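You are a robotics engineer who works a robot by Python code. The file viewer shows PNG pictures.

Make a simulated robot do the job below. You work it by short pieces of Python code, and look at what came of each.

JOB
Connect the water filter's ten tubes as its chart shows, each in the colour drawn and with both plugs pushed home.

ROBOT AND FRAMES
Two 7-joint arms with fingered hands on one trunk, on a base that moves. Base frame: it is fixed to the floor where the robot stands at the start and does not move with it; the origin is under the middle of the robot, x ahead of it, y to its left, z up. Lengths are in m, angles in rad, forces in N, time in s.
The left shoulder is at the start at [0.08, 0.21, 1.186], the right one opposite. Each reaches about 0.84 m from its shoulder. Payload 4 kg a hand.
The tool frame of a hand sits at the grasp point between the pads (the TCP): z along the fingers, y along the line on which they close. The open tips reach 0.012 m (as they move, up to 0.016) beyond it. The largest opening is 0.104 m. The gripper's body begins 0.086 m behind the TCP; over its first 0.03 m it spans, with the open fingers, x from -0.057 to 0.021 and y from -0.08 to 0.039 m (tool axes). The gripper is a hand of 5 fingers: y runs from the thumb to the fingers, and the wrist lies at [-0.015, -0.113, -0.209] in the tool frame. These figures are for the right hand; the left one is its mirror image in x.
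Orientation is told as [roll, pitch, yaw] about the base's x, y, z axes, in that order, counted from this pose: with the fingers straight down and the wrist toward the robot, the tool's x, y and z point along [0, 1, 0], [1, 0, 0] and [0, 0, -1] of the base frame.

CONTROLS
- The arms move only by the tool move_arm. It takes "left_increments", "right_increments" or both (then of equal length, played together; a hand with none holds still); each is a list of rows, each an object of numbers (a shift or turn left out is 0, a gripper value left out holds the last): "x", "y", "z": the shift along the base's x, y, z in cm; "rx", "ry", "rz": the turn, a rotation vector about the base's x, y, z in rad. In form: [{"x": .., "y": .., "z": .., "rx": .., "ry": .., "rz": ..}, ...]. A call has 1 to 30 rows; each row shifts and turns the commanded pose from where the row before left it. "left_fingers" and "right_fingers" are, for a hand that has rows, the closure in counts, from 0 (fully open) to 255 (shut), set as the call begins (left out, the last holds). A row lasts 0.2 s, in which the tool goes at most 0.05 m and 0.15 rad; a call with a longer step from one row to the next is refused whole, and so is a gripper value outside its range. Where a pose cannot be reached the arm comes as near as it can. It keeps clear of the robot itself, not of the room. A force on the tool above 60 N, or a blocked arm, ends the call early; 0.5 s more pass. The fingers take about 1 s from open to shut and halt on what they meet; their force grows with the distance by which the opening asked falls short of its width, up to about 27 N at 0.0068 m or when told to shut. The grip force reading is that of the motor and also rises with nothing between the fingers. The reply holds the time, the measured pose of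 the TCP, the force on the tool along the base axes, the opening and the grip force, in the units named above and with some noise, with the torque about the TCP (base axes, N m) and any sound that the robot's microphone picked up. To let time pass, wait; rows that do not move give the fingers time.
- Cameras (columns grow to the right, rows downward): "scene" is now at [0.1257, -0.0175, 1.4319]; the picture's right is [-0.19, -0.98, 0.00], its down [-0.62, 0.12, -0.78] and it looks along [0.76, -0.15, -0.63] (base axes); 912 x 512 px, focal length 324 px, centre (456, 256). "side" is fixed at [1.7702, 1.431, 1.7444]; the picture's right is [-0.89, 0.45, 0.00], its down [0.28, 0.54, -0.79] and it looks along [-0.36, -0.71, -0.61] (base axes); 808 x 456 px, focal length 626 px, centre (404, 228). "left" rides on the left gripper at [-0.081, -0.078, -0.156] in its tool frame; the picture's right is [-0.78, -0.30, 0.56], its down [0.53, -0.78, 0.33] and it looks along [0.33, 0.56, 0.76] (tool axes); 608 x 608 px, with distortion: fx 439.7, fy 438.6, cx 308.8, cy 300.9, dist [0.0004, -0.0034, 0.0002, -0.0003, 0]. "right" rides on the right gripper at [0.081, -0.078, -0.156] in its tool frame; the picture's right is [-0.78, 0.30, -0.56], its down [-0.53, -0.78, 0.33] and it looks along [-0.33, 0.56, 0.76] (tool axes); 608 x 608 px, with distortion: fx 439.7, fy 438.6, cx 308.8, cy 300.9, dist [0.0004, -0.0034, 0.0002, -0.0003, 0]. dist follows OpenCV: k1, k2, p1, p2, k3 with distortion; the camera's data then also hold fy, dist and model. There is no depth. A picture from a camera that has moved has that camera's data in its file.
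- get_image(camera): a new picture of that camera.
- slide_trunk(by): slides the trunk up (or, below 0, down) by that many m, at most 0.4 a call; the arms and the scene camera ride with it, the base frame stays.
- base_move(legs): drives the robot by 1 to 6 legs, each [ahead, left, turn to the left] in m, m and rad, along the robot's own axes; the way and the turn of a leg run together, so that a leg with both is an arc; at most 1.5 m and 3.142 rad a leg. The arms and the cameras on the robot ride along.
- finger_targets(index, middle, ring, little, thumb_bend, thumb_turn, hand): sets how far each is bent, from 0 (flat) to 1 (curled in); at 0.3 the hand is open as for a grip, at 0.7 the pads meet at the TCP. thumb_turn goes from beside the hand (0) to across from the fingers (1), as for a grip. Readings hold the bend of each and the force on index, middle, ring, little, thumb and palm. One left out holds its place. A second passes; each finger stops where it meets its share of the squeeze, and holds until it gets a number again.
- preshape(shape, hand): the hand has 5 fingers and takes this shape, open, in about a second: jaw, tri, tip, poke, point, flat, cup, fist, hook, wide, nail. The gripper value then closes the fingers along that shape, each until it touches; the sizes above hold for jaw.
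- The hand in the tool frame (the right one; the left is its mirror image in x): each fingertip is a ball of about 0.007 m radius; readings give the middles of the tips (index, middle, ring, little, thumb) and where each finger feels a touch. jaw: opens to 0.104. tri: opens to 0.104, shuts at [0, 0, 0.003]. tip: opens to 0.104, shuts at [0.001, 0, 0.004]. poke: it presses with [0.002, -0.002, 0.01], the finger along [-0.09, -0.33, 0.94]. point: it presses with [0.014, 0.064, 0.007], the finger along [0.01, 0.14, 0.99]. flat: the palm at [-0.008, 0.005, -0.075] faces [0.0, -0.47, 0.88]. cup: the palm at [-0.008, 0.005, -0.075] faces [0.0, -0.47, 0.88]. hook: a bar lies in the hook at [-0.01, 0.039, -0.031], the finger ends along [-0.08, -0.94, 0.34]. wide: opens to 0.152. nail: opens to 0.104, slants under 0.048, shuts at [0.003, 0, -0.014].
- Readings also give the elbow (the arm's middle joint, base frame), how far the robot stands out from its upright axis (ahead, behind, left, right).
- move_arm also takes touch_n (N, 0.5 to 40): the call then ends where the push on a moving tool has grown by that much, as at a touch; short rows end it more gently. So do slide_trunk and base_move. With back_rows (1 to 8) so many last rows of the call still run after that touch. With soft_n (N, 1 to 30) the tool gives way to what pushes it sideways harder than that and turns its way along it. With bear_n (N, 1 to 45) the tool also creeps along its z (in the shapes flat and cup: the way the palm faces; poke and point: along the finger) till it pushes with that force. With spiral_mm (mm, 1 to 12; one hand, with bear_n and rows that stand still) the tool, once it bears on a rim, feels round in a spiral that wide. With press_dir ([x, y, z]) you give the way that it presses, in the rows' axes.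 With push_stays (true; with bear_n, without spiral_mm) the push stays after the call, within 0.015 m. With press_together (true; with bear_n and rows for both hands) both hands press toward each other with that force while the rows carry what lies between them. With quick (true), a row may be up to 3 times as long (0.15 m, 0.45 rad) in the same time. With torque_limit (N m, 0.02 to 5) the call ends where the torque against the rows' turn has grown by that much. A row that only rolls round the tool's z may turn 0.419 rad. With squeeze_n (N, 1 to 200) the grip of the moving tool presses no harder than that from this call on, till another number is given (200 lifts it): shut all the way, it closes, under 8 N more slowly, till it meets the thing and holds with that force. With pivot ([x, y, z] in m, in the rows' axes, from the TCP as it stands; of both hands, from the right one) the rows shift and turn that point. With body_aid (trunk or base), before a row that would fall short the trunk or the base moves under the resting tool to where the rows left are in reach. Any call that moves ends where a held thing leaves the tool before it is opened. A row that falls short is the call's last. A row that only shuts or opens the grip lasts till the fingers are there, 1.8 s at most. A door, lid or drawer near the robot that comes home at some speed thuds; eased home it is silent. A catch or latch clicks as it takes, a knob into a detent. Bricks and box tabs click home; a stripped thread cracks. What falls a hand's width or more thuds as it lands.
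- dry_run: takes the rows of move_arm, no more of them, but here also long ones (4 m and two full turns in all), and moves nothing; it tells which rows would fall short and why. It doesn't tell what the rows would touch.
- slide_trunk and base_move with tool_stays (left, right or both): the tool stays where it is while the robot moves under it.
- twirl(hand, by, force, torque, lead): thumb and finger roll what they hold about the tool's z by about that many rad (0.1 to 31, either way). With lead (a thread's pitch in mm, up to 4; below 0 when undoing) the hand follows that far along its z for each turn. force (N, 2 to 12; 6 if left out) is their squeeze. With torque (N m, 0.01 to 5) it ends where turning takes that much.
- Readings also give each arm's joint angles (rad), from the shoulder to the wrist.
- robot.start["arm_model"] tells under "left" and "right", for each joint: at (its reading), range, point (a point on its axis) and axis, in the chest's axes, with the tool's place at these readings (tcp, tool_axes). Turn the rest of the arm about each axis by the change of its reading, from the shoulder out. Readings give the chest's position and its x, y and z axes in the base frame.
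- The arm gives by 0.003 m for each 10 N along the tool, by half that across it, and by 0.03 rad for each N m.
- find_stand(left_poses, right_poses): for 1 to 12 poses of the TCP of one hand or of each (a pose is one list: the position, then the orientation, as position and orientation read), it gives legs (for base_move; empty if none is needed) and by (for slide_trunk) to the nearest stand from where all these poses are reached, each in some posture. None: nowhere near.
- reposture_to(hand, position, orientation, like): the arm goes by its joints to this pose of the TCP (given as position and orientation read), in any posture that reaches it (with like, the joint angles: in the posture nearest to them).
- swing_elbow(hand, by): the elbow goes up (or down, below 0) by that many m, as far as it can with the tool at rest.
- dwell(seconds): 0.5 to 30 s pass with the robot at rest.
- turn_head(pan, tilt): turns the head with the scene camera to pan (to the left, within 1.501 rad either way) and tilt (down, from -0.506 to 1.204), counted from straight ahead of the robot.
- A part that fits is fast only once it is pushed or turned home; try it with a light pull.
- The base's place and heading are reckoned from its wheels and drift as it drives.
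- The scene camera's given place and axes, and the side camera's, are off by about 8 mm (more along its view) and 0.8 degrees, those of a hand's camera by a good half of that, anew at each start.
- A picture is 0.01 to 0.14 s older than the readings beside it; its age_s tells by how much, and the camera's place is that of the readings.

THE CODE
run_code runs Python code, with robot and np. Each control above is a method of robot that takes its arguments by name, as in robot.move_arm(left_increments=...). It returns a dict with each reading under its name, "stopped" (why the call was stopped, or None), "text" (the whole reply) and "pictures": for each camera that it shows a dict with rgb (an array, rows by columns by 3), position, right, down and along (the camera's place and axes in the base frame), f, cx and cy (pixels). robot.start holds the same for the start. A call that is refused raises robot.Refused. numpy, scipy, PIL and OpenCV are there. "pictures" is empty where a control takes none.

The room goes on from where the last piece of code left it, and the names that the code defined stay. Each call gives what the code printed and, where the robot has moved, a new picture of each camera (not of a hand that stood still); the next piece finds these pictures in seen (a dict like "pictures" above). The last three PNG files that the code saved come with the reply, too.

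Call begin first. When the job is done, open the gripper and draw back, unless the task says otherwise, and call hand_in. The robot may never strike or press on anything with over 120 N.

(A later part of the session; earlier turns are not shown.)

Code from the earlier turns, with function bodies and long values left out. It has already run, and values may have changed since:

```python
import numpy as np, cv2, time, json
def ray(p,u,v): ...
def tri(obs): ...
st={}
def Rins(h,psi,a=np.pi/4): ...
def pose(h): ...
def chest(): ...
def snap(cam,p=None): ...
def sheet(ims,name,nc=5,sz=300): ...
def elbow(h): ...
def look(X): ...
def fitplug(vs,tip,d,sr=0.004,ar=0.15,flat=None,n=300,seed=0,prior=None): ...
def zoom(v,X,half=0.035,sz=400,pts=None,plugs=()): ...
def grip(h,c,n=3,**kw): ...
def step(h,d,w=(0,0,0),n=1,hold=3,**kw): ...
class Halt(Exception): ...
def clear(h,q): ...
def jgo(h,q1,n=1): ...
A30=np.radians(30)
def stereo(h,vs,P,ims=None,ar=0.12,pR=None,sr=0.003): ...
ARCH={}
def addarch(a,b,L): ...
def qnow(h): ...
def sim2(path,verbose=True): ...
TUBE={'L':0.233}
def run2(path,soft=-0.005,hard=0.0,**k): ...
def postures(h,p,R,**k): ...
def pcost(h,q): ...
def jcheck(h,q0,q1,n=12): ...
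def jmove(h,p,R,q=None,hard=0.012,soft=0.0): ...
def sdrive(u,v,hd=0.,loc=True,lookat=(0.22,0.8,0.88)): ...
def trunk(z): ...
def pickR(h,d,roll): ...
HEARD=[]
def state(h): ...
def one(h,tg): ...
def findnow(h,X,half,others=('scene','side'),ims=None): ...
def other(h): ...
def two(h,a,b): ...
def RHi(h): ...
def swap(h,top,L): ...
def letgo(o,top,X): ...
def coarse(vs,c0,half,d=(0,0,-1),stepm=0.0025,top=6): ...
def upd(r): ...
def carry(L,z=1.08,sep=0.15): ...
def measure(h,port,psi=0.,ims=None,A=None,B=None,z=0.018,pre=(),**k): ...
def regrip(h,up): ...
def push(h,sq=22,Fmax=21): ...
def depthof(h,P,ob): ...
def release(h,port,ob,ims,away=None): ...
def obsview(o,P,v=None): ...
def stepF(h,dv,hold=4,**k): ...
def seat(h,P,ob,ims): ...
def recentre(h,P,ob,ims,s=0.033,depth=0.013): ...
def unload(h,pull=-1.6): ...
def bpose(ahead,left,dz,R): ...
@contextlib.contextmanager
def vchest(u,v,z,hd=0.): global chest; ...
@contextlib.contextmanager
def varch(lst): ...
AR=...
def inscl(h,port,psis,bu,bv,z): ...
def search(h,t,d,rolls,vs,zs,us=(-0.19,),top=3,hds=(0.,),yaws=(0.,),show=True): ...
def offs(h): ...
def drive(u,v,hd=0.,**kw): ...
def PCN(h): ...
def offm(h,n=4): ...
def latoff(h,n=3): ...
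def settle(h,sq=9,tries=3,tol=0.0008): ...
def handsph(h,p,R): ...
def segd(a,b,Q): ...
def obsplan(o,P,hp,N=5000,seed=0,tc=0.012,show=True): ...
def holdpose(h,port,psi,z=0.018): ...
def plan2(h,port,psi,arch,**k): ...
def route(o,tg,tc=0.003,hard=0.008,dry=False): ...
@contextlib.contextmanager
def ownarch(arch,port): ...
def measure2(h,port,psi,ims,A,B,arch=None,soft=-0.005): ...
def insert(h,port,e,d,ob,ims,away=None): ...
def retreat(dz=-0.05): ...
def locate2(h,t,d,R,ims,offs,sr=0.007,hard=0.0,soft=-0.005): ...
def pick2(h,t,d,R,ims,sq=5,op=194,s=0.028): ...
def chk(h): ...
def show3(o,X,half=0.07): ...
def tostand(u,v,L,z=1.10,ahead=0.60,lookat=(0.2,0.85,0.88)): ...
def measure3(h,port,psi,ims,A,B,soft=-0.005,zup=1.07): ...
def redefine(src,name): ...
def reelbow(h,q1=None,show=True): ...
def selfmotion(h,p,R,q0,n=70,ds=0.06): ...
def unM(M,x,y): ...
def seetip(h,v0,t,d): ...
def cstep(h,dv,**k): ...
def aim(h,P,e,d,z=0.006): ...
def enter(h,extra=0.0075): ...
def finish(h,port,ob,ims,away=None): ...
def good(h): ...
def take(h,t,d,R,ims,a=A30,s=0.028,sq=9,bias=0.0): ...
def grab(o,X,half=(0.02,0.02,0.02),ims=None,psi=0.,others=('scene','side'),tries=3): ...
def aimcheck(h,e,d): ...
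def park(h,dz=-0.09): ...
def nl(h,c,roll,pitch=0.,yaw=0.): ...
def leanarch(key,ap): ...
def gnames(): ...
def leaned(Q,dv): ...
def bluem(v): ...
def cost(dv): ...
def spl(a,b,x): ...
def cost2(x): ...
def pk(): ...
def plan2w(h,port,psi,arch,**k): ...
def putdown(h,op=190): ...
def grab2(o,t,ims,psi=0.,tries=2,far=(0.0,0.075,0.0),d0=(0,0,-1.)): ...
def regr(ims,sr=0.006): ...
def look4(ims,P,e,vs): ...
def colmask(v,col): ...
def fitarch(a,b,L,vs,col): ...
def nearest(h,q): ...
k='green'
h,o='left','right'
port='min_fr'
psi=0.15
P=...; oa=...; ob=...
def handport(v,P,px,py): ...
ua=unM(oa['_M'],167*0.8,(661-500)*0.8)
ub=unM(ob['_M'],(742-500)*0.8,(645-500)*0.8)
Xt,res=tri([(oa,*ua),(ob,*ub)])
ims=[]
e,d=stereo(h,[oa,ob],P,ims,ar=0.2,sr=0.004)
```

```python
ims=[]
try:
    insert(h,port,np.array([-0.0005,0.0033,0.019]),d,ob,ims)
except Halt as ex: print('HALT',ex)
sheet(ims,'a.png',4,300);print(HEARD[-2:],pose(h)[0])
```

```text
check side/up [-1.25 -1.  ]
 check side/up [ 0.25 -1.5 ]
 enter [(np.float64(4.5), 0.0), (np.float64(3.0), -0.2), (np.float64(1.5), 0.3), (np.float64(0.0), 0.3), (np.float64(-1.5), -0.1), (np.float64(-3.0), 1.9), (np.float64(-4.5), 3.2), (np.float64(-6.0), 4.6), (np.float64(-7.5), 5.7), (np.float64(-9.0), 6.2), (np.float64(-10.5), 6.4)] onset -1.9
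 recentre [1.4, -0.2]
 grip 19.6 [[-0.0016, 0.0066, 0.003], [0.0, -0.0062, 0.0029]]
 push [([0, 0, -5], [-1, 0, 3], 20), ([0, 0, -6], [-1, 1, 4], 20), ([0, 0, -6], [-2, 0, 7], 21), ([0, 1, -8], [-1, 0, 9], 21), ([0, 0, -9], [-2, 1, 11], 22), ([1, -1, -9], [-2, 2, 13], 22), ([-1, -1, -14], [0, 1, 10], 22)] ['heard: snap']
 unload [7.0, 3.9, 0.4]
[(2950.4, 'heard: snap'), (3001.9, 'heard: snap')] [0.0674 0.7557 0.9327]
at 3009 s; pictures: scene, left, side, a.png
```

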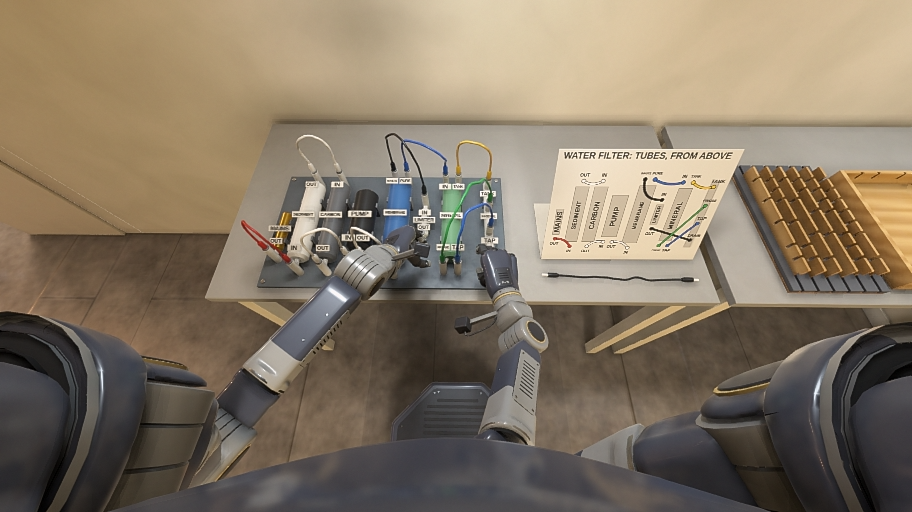

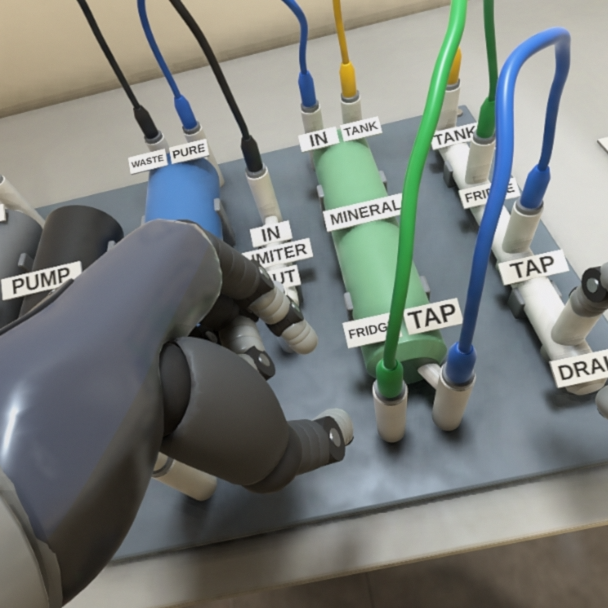

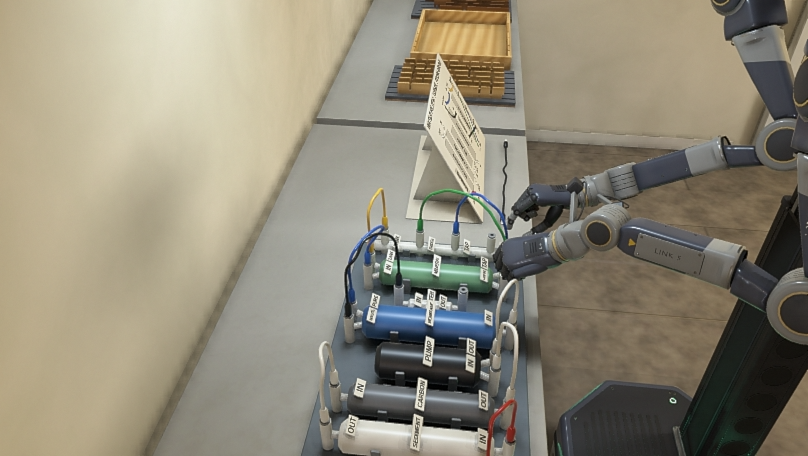

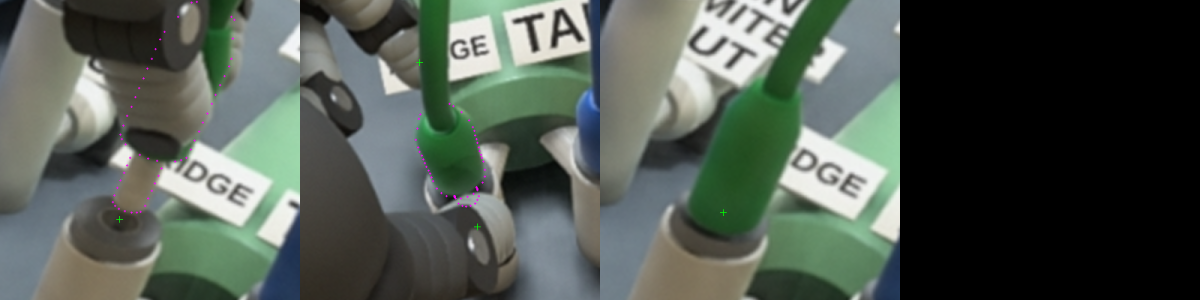

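```python
addarch(*AR['green']);print(ARCH['min_fr'][:,2].max())
try:
    pl_,Rl_=pose('left');pr_,Rr_=pose('right')
    pth=[((pl_+[-0.02,0.0,0.05],Rl_),(pr_+[-0.02,-0.02,0.05],Rr_)),((pl_+[-0.03,0.0,0.15],Rl_),(pr_+[-0.02,-0.05,0.15],Rr_))]
    sim2(pth);run2(pth,ds=0.02,quiet=True,soft=-0.002)
    vs=[snap(c) for c in('left','right','scene','side')]
    Qn=fitarch('min_fr','fridge',0.36,vs,'green');ARCH['min_fr']=Qn
    sheet([zoom(v,np.array([0.16,0.66,0.97]),half=0.12,pts=list(Qn)+list(ARCH['min_tap'])) for v in vs],'a.png',4,400)
    retreat(0.0)
except Halt as ex: print('HALT',ex)
tk=np.array([0.076,0.453,0.806]);dk=np.array([0.1,1,0]);dk/=np.linalg.norm(dk)
print('drag pick');search('left',tk,dk,[0.,0.15,0.3],[0.30,0.38],[1.22,1.30],us=(-0.5,-0.44),top=4)
print('nail pick');search('left',(0.085,0.52),dk,[0.],[0.30,0.38],[1.22,1.30],us=(-0.5,-0.44),top=4);None
```

```text
1.019221781799409
ik 0.0002 arms 0.103 tab/filt/chart/wall/tubes [0.144 0.076 0.192 0.565 0.019] span 0.000
ik 0.0000 arms 0.112 tab/filt/chart/wall/tubes [0.203 0.134 0.216 0.579 0.05 ] span 0.000
[[0.103 0.7   0.995]
 [0.177 0.657 1.035]
 [0.24  0.621 0.994]] 0.0178
posture differs left [ 1.564  1.63  -1.073  2.012  1.595 -0.981  0.6  ] [ 1.05  1.11 -0.49  2.    1.15 -1.68  0.45]
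Traceback (most recent call last):
  File "code166", line 7, in park
    run2([one(h,tg)]);reelbow(h)
    ~~~~^^^^^^^^^^^^^
  File "code58", line 36, in run2
    go(left=tl,right=tr,**k)
    ~~^^^^^^^^^^^^^^^^^^^^^^
  File "code25", line 5, in go
    r=_go(*a,**k)
  File "code10", line 31, in go
    if DRYBAD(d): raise RuntimeError('dry run: '+d['text'])
                  ^^^^^^^^^^^^^^^^^^^^^^^^^^^^^^^^^^^^^^^^^
RuntimeError: dry run: right hand would fall short: row 7 (row 7: joint 1, 2 at its end (1 is at the shoulder); short by 0.018 m and 0.017 rad; another posture of the arm reaches the last pose; with body_aid the robot looks for a place from which the rows are in reach)
right fingertips at the last pose, as now bent (base frame): [[1.005, 0.404, 1.384], [0.958, 0.407, 1.419], [0.946, 0.394, 1.42], [0.937, 0.385, 1.423], [0.969, 0.428, 1.37]]
at 3026 s; pictures: scene, right, left, side, a.png
```

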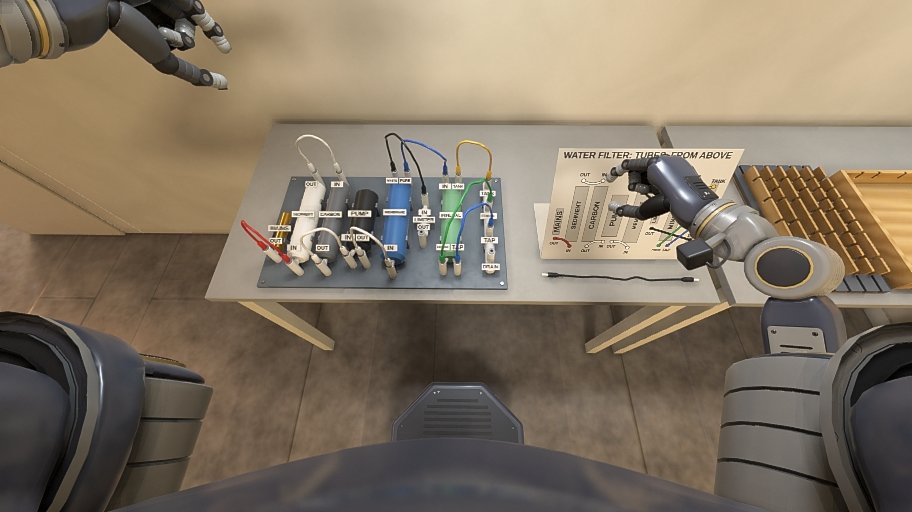

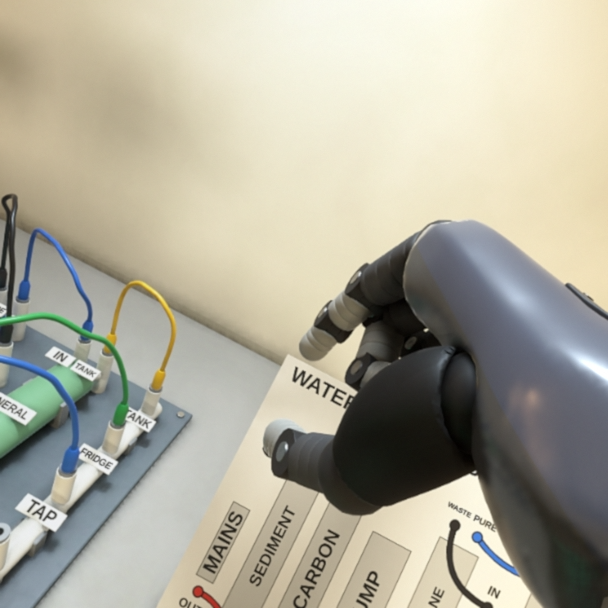

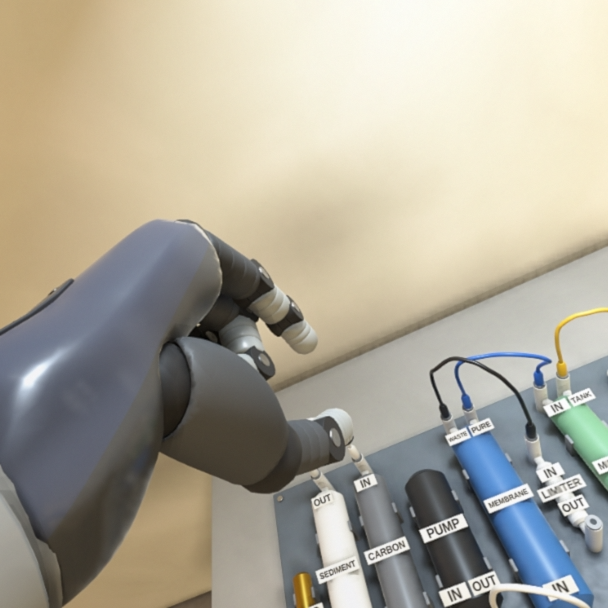

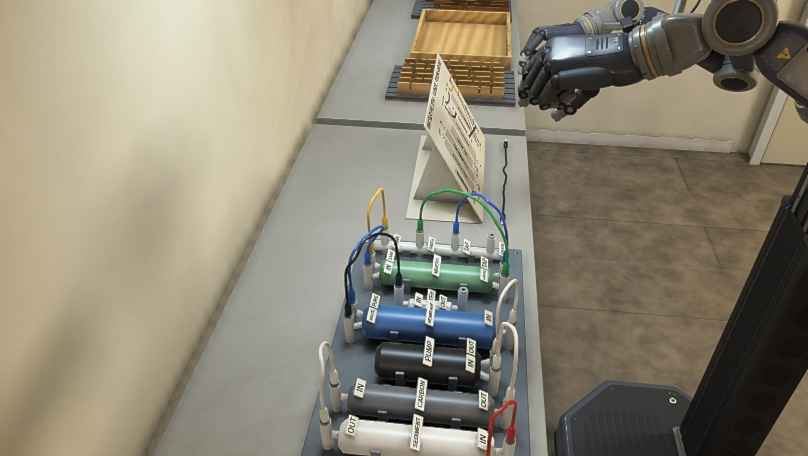

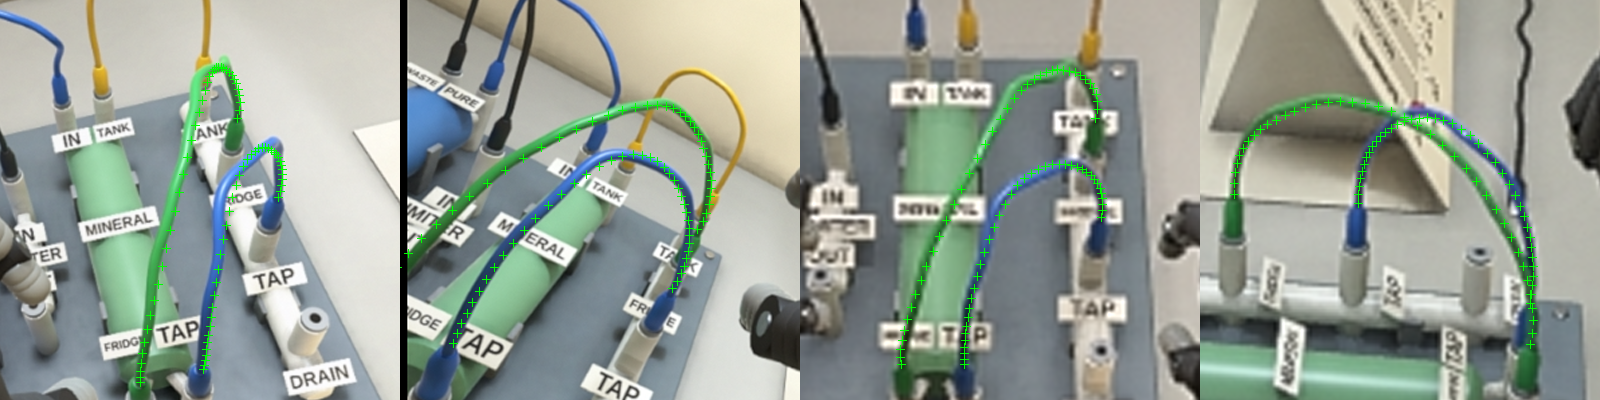

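```python
print(qnow('right'),pose('right')[0],elbow('right'),clear('right',qnow('right')))
pr_,Rr_=pose('right')
for q_ in postures('right',pr_,Rr_): print(q_.round(2),round(pcost('right',q_),2))
print(robot.start['arm_model']['right'] if False else '')
```

```text
[-1.127 -0.721  1.457  2.133  1.323 -0.771 -0.255] [0.0511 0.4267 1.1878] [-0.4132  0.2935  1.1753] [0.3817 0.3453 0.2587 0.5897 0.2952]
[-1.54 -0.11  2.19  2.13  1.08 -1.35 -0.49] 0.64
[-1.34 -0.16  1.97  2.13  1.1  -1.3  -0.47] 0.57
[-1.15 -0.73  1.46  2.13  1.31 -0.76 -0.23] 1.78
[-1.18 -0.89  1.39  2.13  1.35 -0.6  -0.17] 2.48
[ 1.13  0.07 -0.45  2.13  1.06 -1.4  -0.52] 0.46
[ 1.55  0.1  -0.89  2.13  1.08 -1.36 -0.5 ] 0.55
[ 1.56  0.11 -0.9   2.13  1.08 -1.35 -0.5 ] 0.56
[ 1.57  0.11 -0.91  2.13  1.08 -1.35 -0.5 ] 0.57
at 3026 s; pictures: none, as the robot has not moved
```

```python
stg=[np.array(x) for x in ([-1.15,-0.12,1.78,2.13,1.1,-1.3,-0.47],[-0.4,-0.02,1.05,2.13,1.08,-1.35,-0.5],[0.4,0.04,0.27,2.13,1.07,-1.38,-0.5],[1.0,0.25,-0.4,2.1,1.06,-1.4,-0.4])]
q_prev=qnow('right')
for q_ in stg:
    mc,md,Xp=jcheck('right',q_prev,q_);print(mc.round(3),round(md,3),Xp[-1].round(3),Xp[:,2].min().round(3));q_prev=q_
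try:
    for q_ in stg:
        jgo('right',q_,n=2);print(qnow('right'))
    park('right',0.0);print(qnow('right'))
except (Halt,robot.Refused) as ex: print('HALT',ex)
tk=np.array([0.076,0.453,0.806]);dk=np.array([0.1,1,0]);dk/=np.linalg.norm(dk)
print('drag pick');search('left',tk,dk,[0.,0.15,0.3],[0.30,0.38],[1.22,1.30],us=(-0.5,-0.44),top=4)
print('nail pick');search('left',(0.085,0.52),dk,[0.],[0.30,0.38],[1.22,1.30],us=(-0.5,-0.44),top=4);None
```

```text
[0.375 0.335 0.254 0.585 0.284] 0.405 [0.048 0.434 1.182] 1.182
[0.368 0.324 0.252 0.589 0.272] 0.396 [0.048 0.451 1.18 ] 1.174
[0.372 0.326 0.253 0.583 0.273] 0.395 [0.055 0.444 1.194] 1.181
[0.356 0.342 0.257 0.565 0.287] 0.397 [0.073 0.432 1.223] 1.199
[-1.115 -0.777  1.377  2.135  1.333 -0.682 -0.211]
[-1.119 -0.794  1.312  2.136  1.354 -0.616 -0.192]
[ 0.222  0.035  0.461  2.138  1.075 -1.393 -0.508]
[ 0.974  0.237 -0.363  2.108  1.058 -1.41  -0.412]
posture differs right [ 1.557  1.611 -1.073  2.018  1.578 -0.988  0.609] [ 1.04  1.12 -0.49  2.    1.15 -1.68  0.46]
[ 1.557  1.611 -1.073  2.018  1.578 -0.988  0.609]
drag pick
left roll 0.0 yaw 0.0 base (-0.44, 0.38, 1.3, 0.0) [0.02  0.094 0.02  0.545 0.143] [ 0.47  0.84 -1.77  1.31  0.23 -0.94  1.25]
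left roll 0.0 yaw 0.0 base (-0.5, 0.3, 1.3, 0.0) [0.02  0.094 0.02  0.545 0.143] [ 0.58  0.89 -1.71  1.16  0.41 -0.75  0.95]
left roll 0.0 yaw 0.0 base (-0.5, 0.38, 1.3, 0.0) [0.02  0.094 0.02  0.545 0.143] [ 0.32  0.86 -1.58  1.07  0.34 -0.84  1.07]
left roll 0.0 yaw 0.0 base (-0.5, 0.38, 1.22, 0.0) [0.02  0.094 0.02  0.545 0.143] [ 0.38  0.92 -1.47  1.29  0.4  -1.06  0.97]
nail pick
left roll 0.0 yaw 0.0 base (-0.5, 0.38, 1.3, 0.0) [0.02  0.029 0.028 0.536 0.091] [ 0.52  0.89 -1.66  1.11  0.42 -0.76  0.95]
left roll 0.0 yaw 0.0 base (-0.5, 0.3, 1.22, 0.0) [0.02  0.029 0.028 0.536 0.091] [ 0.8   0.93 -1.55  1.35  0.58 -0.91  0.62]
left roll 0.0 yaw 0.0 base (-0.44, 0.3, 1.3, 0.0) [0.02  0.029 0.028 0.536 0.091] [ 0.91  0.95 -1.96  1.38  0.39 -0.69  1.01]
left roll 0.0 yaw 0.0 base (-0.5, 0.3, 1.3, 0.0) [0.02  0.029 0.028 0.536 0.091] [ 0.73  0.92 -1.73  1.14  0.54 -0.66  0.76]
at 3040 s; pictures: scene, right, side
```

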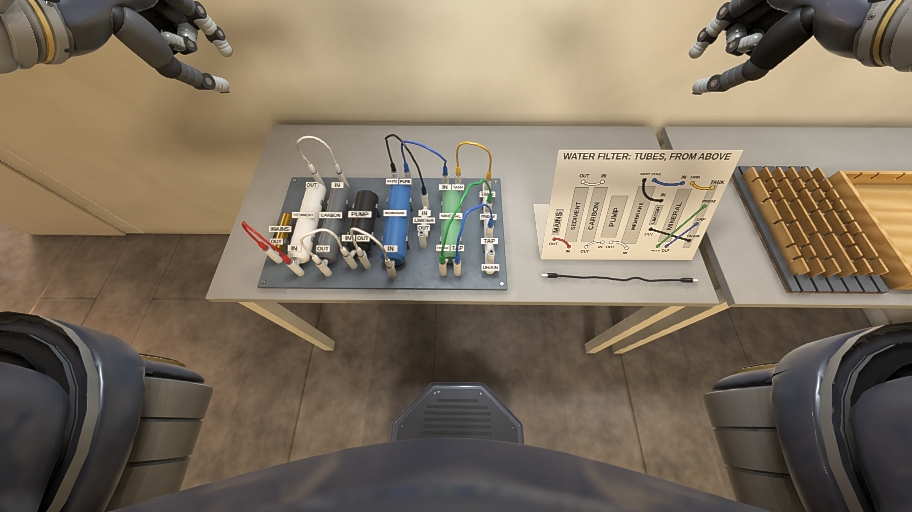

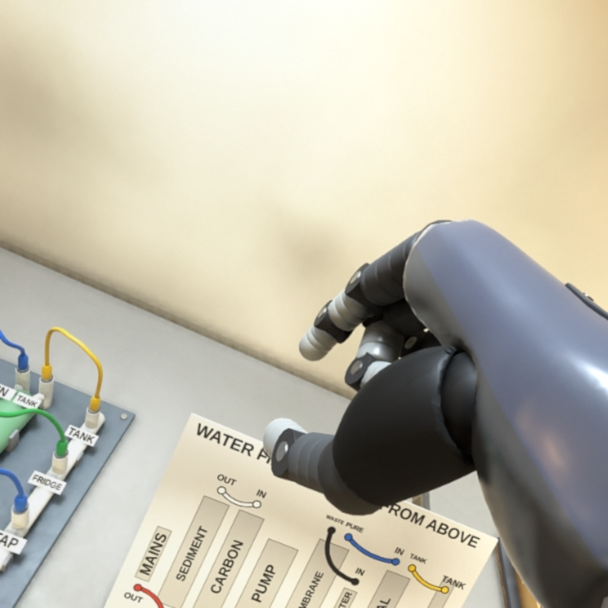

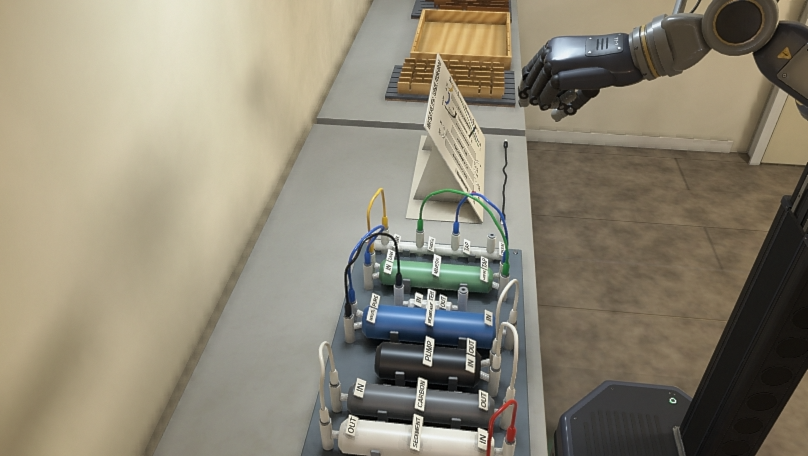

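```python
ims=[];h='left';TUBE['L']=L=0.32
try:
    sdrive(-0.48,0.38,0,lookat=(0.13,0.62,0.88))
    trunk(1.29)
    look((0.12,0.55,0.84))
    Rk=pickR(h,dk,0.15)
    grip(h,175)
    jmove(h,tk-0.028*dk+[-0.02,0.03,0.27],Rk)
    tk,dk=locate2(h,tk,dk,Rk,ims,[(-0.02,0.02,0.11),(0.005,0.02,0.055),(-0.015,0.005,0.035)],soft=0.0,hard=0.008)
    print(clear(h,qnow(h)),qnow(h))
except Halt as ex: print('HALT',ex)
if ims: sheet(ims,'a.png',3,400)
```

```text
loc 2 [ 0.0028  0.0033 -0.    ] med px 0.14 out 0
base [-0.4762  0.3796  0.0013] chest z 1.403
lying plug [0.0746 0.4513 0.8066] [ 0.0487  0.9988 -0.0011] 0.35
[0.0527 0.0837 0.0529 0.5636 0.1395] [ 0.581  0.894 -1.721  1.4    0.398 -0.86   1.141]
at 3056 s; pictures: scene, right, left, side, a.png
```

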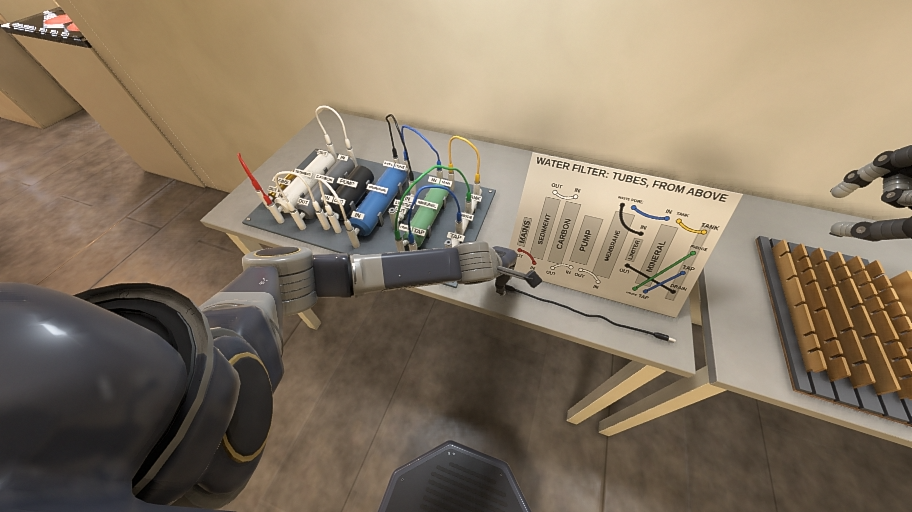

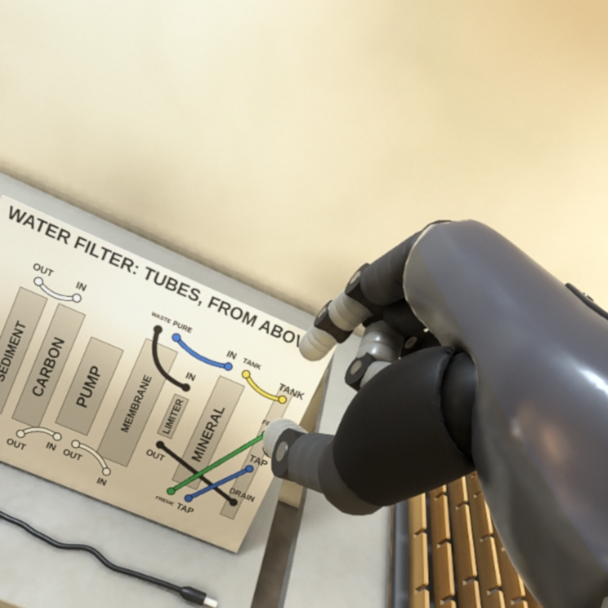

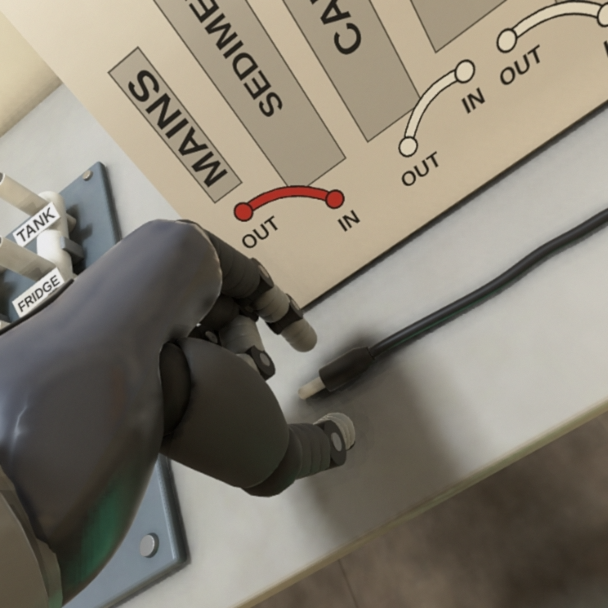

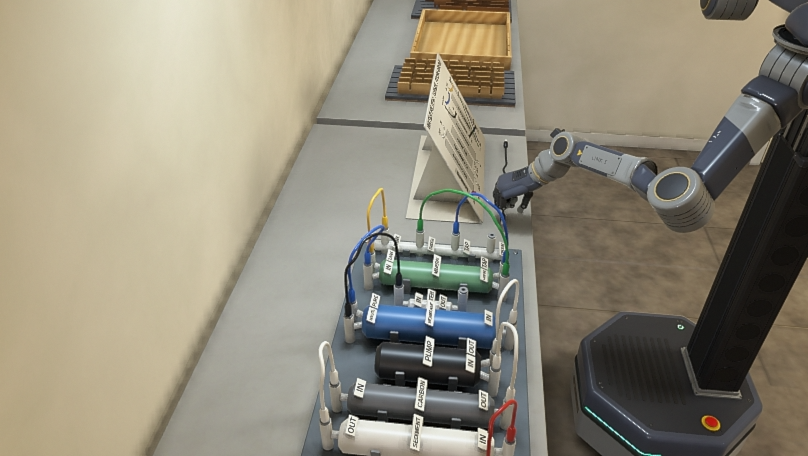

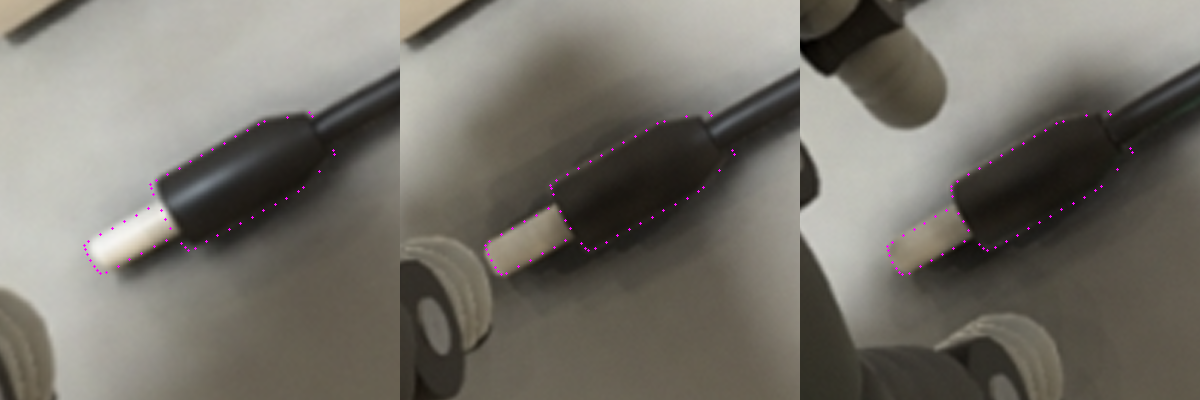

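```python
ims=[]
try:
    pick2(h,tk,dk,Rk,ims,op=184)
    step(h,(0.008,0.064,-0.006),n=7,hold=1);state(h);print(clear(h,qnow(h)))
    putdown(h,184)
    v=snap('left');tk,dk,s_=fitplug([v],tk+[0.009,0.064,0],(0.07,1,0),sr=0.007,ar=0.2,flat=0.806,n=500);print('black',tk,dk,s_)
    ims.append(zoom(v,tk-0.022*dk,plugs=[(tk,dk)]))
    Rn_=pickR(h,dk,0.)
    run2([one(h,(tk-0.028*dk+[-0.015,0.0,0.10],Rn_))],ds=0.02,soft=0.0,hard=0.01)
    upd(robot.preshape(shape='nail',hand=h));grip(h,194)
    tk,dk=locate2(h,tk,dk,Rn_,ims,[(-0.015,0.005,0.085),(0.01,0.005,0.055),(-0.006,0.003,0.035)],soft=0.0,hard=0.008)
    print(clear(h,qnow(h)),qnow(h))
except Halt as ex: print('HALT',ex)
if ims: sheet(ims,'a.png',3,400)
```

```text
touch at [-3.5 -1.1  2.5] [0.0, 0.0, 0.1, 0.0, 2.3, 0.0] [None, None, None, None, [0.0063, -0.0243, 0.0111]]
left 3069 gap 0.0093 ff 4.9 5.9 touch [[-0.001, 0.0059, 0.0037], [0.0017, -0.0085, 0.0046]]
left 3070 gap 0.0092 ff 4.5 4.4 touch [[-0.0007, 0.0062, 0.004], [0.0005, -0.0064, 0.0028]]
[0.9 0.5 0. ]
left 3072 gap 0.0092 ff 4.5 4.5 touch [[-0.0004, 0.0061, 0.0041], [-0.0004, -0.0067, 0.0027]]
[0.0268 0.0227 0.0316 0.5403 0.0916]
black [0.0857 0.5163 0.806 ] [0.1007 0.9949 0.    ] 0.28460689749391305
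lying plug [0.0859 0.5162 0.8054] [ 0.0914  0.9958 -0.0025] 0.31
[0.0366 0.0283 0.0388 0.5432 0.0904] [ 0.63   0.948 -1.785  1.332  0.4   -0.848  1.07 ]
at 3085 s; pictures: scene, left, side, a.png
```

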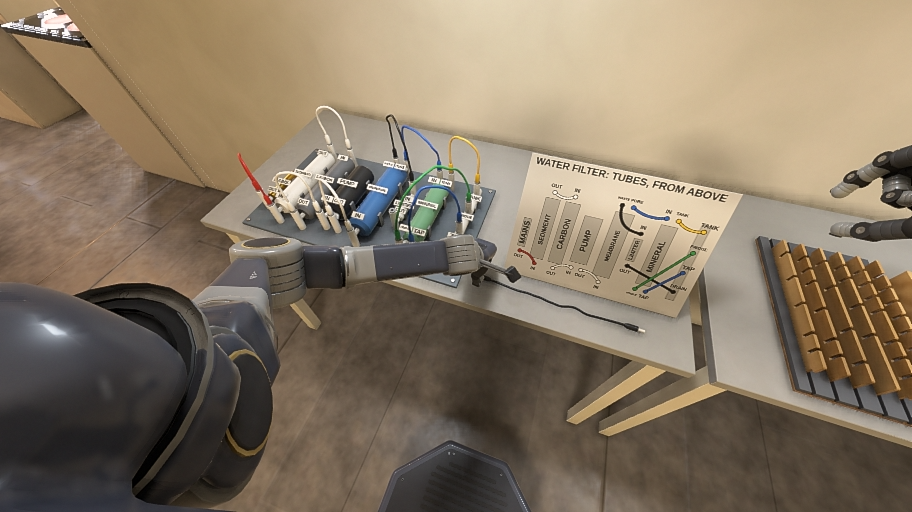

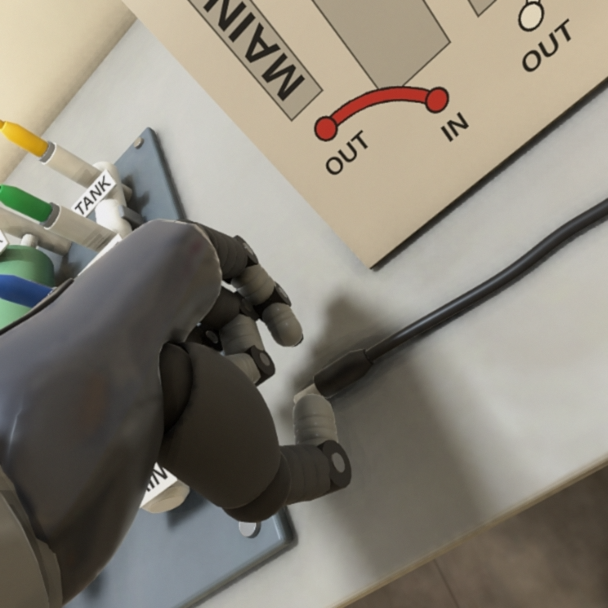

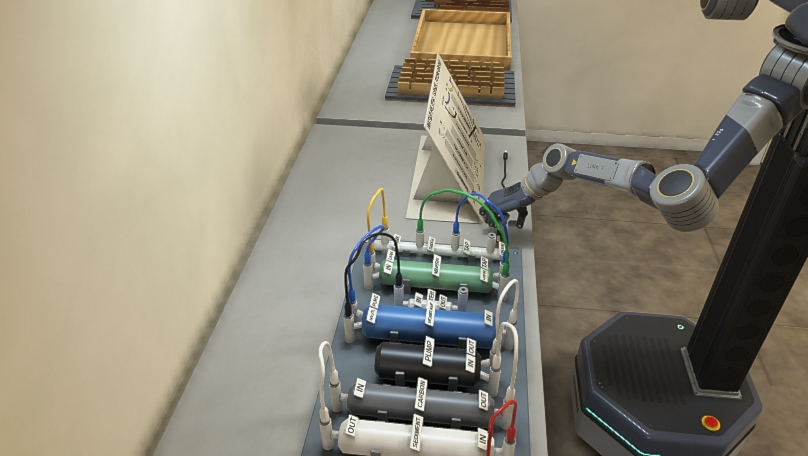

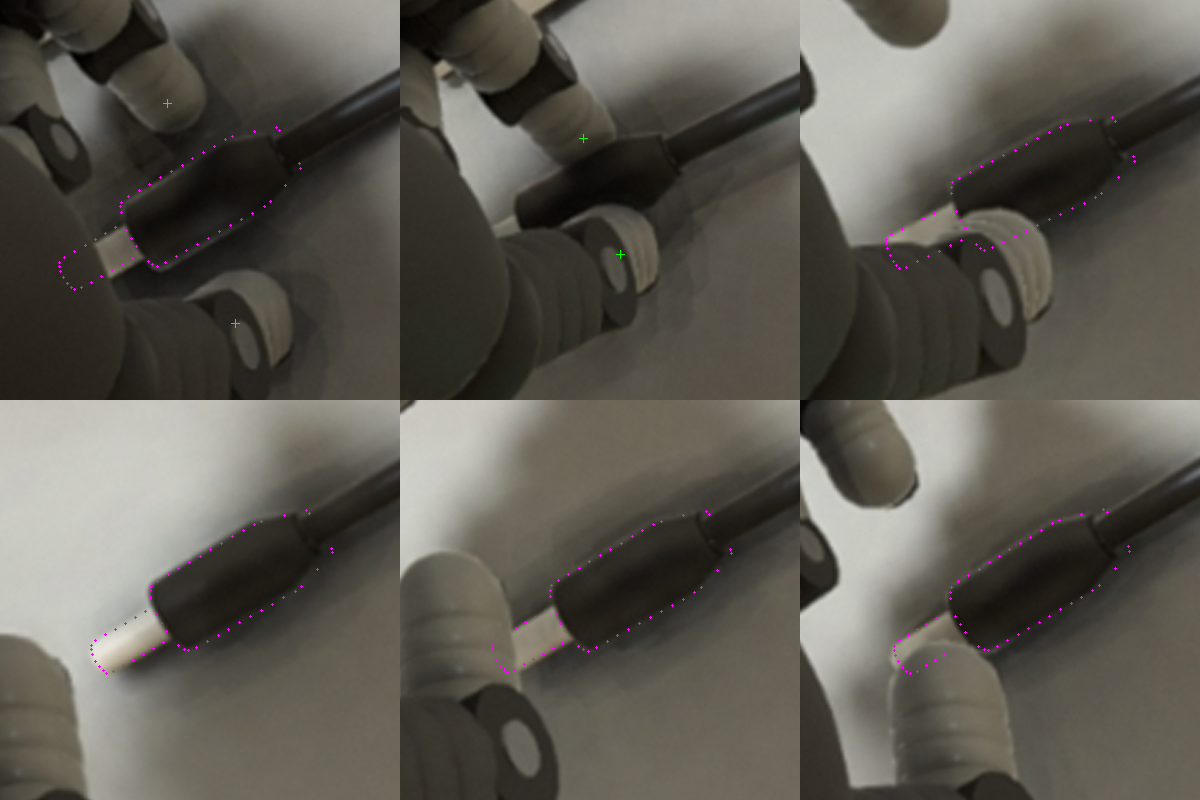

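```python
ims=[];Rn_=pickR(h,dk,0.)
try:
    pick2(h,tk,dk,Rn_,ims,op=194)
    for i_ in range(3): upd(robot.dwell(seconds=1));chk(h)
except Halt as ex: print('HALT',ex)
if ims: sheet(ims,'a.png',3,400)
liftp=[nl(h,(0.085,0.49,0.89),-0.1,0,-0.08),nl(h,(0.09,0.50,0.99),-0.3,0.05,-0.05),nl(h,(0.095,0.52,1.10),-0.5,0.15,0),nl(h,(0.10,0.54,1.22),-0.6,0.25,0),nl(h,(0.12,0.56,1.28),-0.6,0.35,0)]
sim2(liftp);print(clear(h,qnow(h)))
```

```text
touch at [ 1.2 -1.4  0.5] [0.9, 0.0, 0.0, 0.0, 0.0, 0.0] [[-0.0066, 0.0156, -0.0073], None, None, None, None]
left 3096 gap 0.0091 ff 8.0 3.8 touch [[-0.0052, 0.0096, -0.0114], [-0.0026, -0.0075, -0.0155]]
left 3098 gap 0.008 ff 6.4 6.3 touch [[-0.0027, 0.0051, -0.0138], [-0.0025, -0.0063, -0.0153]]
[ 0.1  1.6 -0.4]
left 3099 gap 0.008 f 6.9 off [ 0.2  0.9 -0.3]
left 3100 gap 0.008 f 7.0 off [-0.2  1.1 -0.3]
left 3101 gap 0.008 f 7.0 off [ 0.2  1.4 -0.8]
ik 0.0000 arms 0.348 tab/filt/chart/wall/tubes [0.05  0.033 0.037 0.534 0.083] span 0.000
ik 0.0000 arms 0.291 tab/filt/chart/wall/tubes [0.118 0.072 0.068 0.53  0.084] span 0.000
ik 0.0000 arms 0.256 tab/filt/chart/wall/tubes [0.222 0.155 0.12  0.527 0.107] span 0.000
ik 0.0000 arms 0.248 tab/filt/chart/wall/tubes [0.337 0.258 0.18  0.523 0.163] span 0.000
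ik 0.0000 arms 0.255 tab/filt/chart/wall/tubes [0.441 0.358 0.25  0.505 0.243] span 0.000
[0.0173 0.0321 0.0235 0.5357 0.0939]
at 3101 s; pictures: scene, left, side, a.png
```

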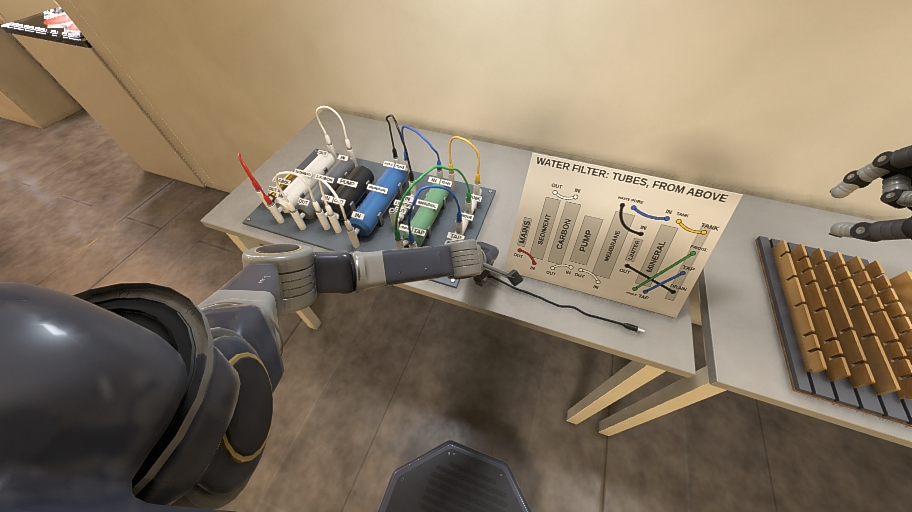

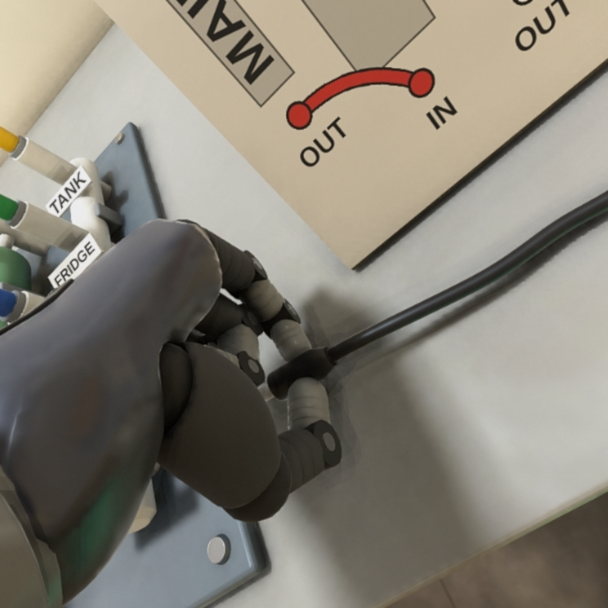

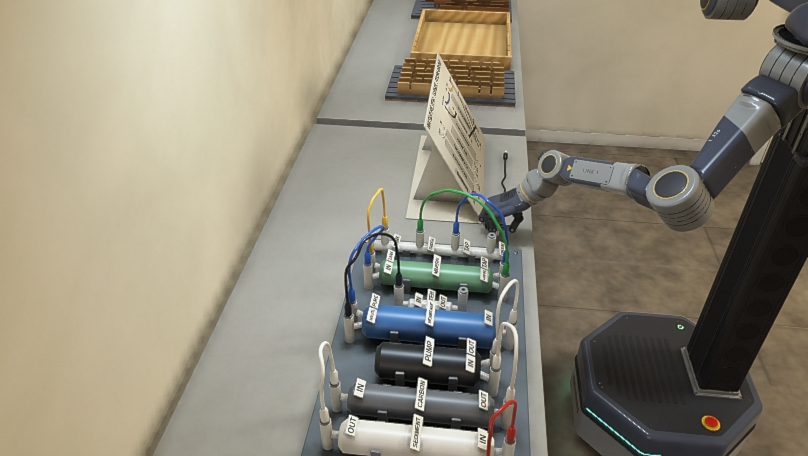

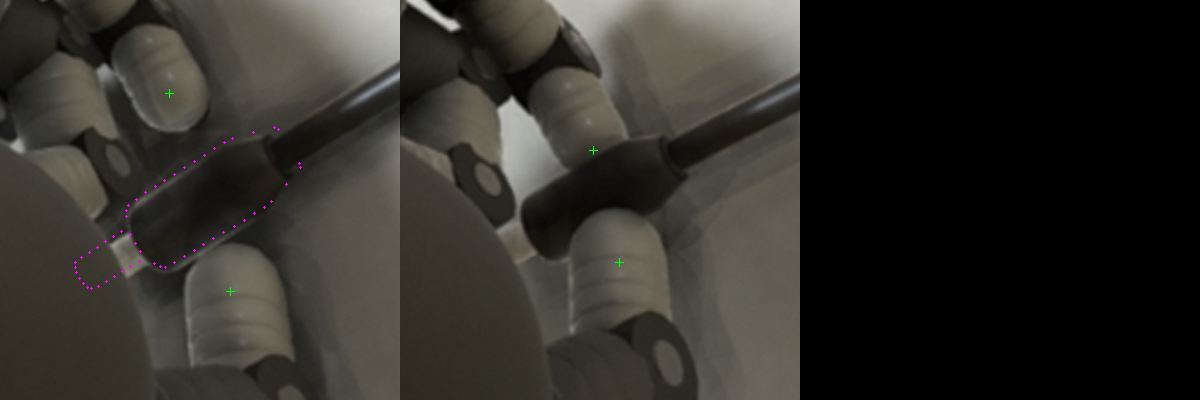

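```python
try:
    for w_ in liftp:
        run2([w_],ds=0.018,quiet=True);chk(h)
        if st[h+'_finger forces'][0]<5.6: raise Halt('force sinks')
    trunk(1.46);chk(h)
    look((0.15,0.55,1.05))
except Halt as ex: print('HALT',ex)
print(pose(h)[0],qnow(h),chest()[0])
```

```text
left 3102 gap 0.008 f 7.3 off [-0.2  0.1 -0.6]
left 3104 gap 0.008 f 7.3 off [0.3 0.2 0.4]
left 3106 gap 0.008 f 7.2 off [1.  0.1 0.3]
left 3108 gap 0.0079 f 7.1 off [0.3 0.8 0.4]
left 3110 gap 0.0079 f 7.2 off [ 0.1 -0.1  0.3]
left 3113 gap 0.0079 f 7.1 off [0.  0.7 0.3]
[0.1259 0.5682 1.432 ] [ 0.459  1.714 -1.332  1.604  0.545 -1.778  0.785] [-0.4731  0.3775  1.4611]
at 3114 s; pictures: scene, right, left, side
```

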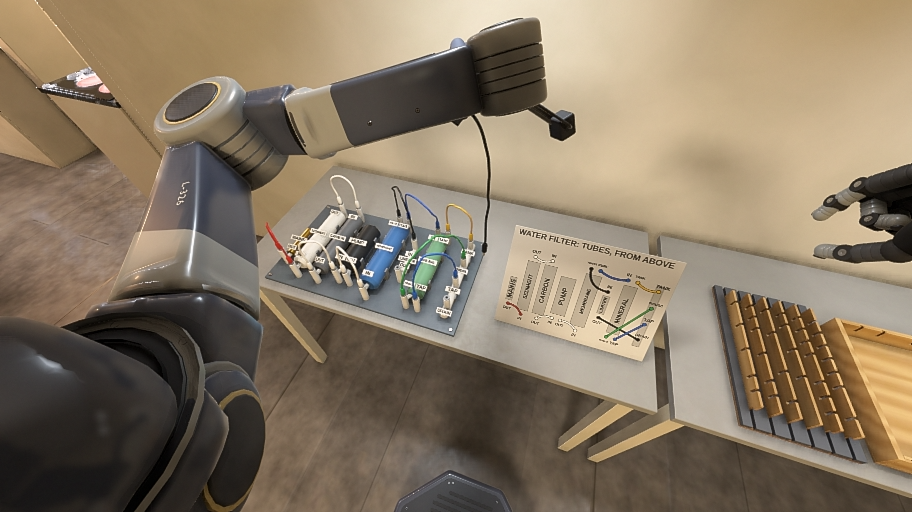

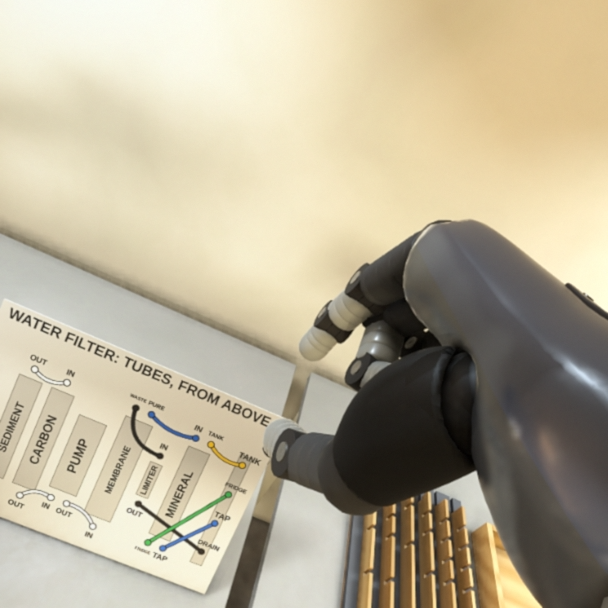

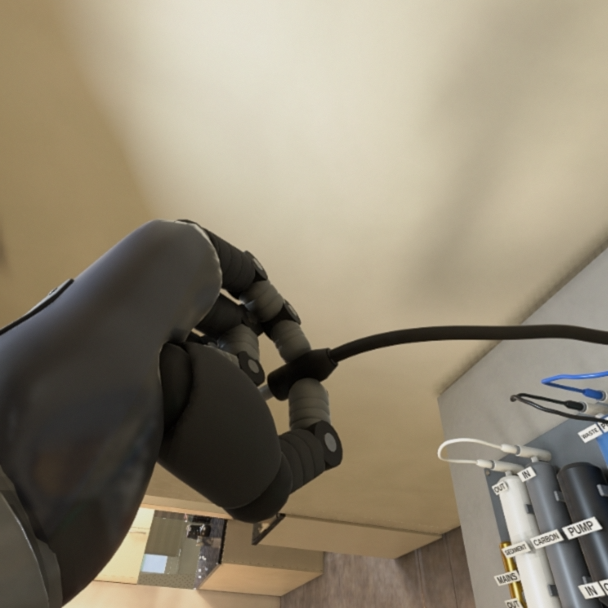

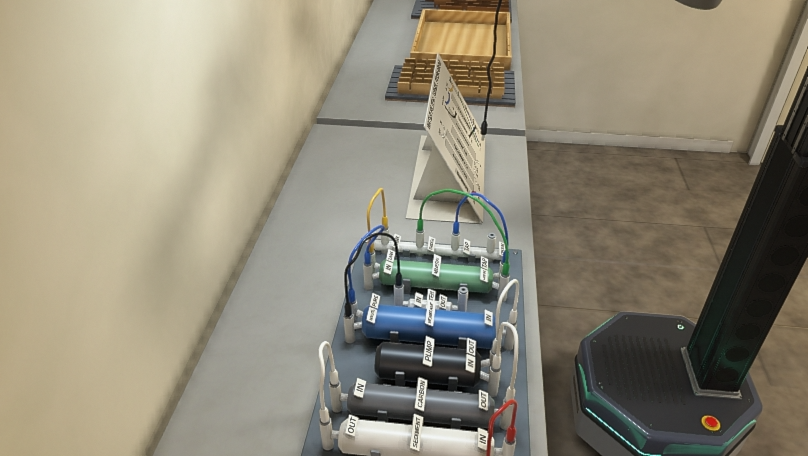

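```python
h,o='left','right'
try:
    run2([nl(h,(0.12,0.56,1.47),-0.6,0.38,0)],ds=0.015,quiet=True)
    sdrive(-0.37,0.72,0,lookat=(0.15,0.70,0.88));chk(h)
    run2([nl(h,(0.19,0.86,1.47),-0.6,0.38,0),nl(h,(0.19,0.86,1.44),-0.6,0.38,0)],ds=0.015,quiet=True);chk(h)
    look((0.2,0.80,1.05))
    X=np.array([0.21,0.80,1.065])
    grip(o,165)
    Rt=Rins(o,0,A30)
    jmove(o,X+[-0.012,-0.08,0.035],Rt)
    upd(robot.dwell(seconds=6));chk(h)
    vs=show3(o,X)
except Halt as ex: print('HALT',ex)
print(qnow(o),clear(o,qnow(o)))
```

```text
loc 2 [-0.     -0.002  -0.0006] med px 0.18 out 0
base [-0.3724  0.7211  0.    ] chest z 1.462
left 3120 gap 0.008 f 7.3 off [1.6 0.4 0.7]
left 3124 gap 0.008 f 7.5 off [ 1.1 -0.2  0.6]
left 3136 gap 0.0071 f 7.0 off [-0.   0.7 -0.1]
[ 0.578  0.969 -1.583  1.429  0.646 -0.723  1.227] [0.3031 0.2171 0.204  0.4233 0.0702]
at 3136 s; pictures: scene, right, left, side, a.png
```

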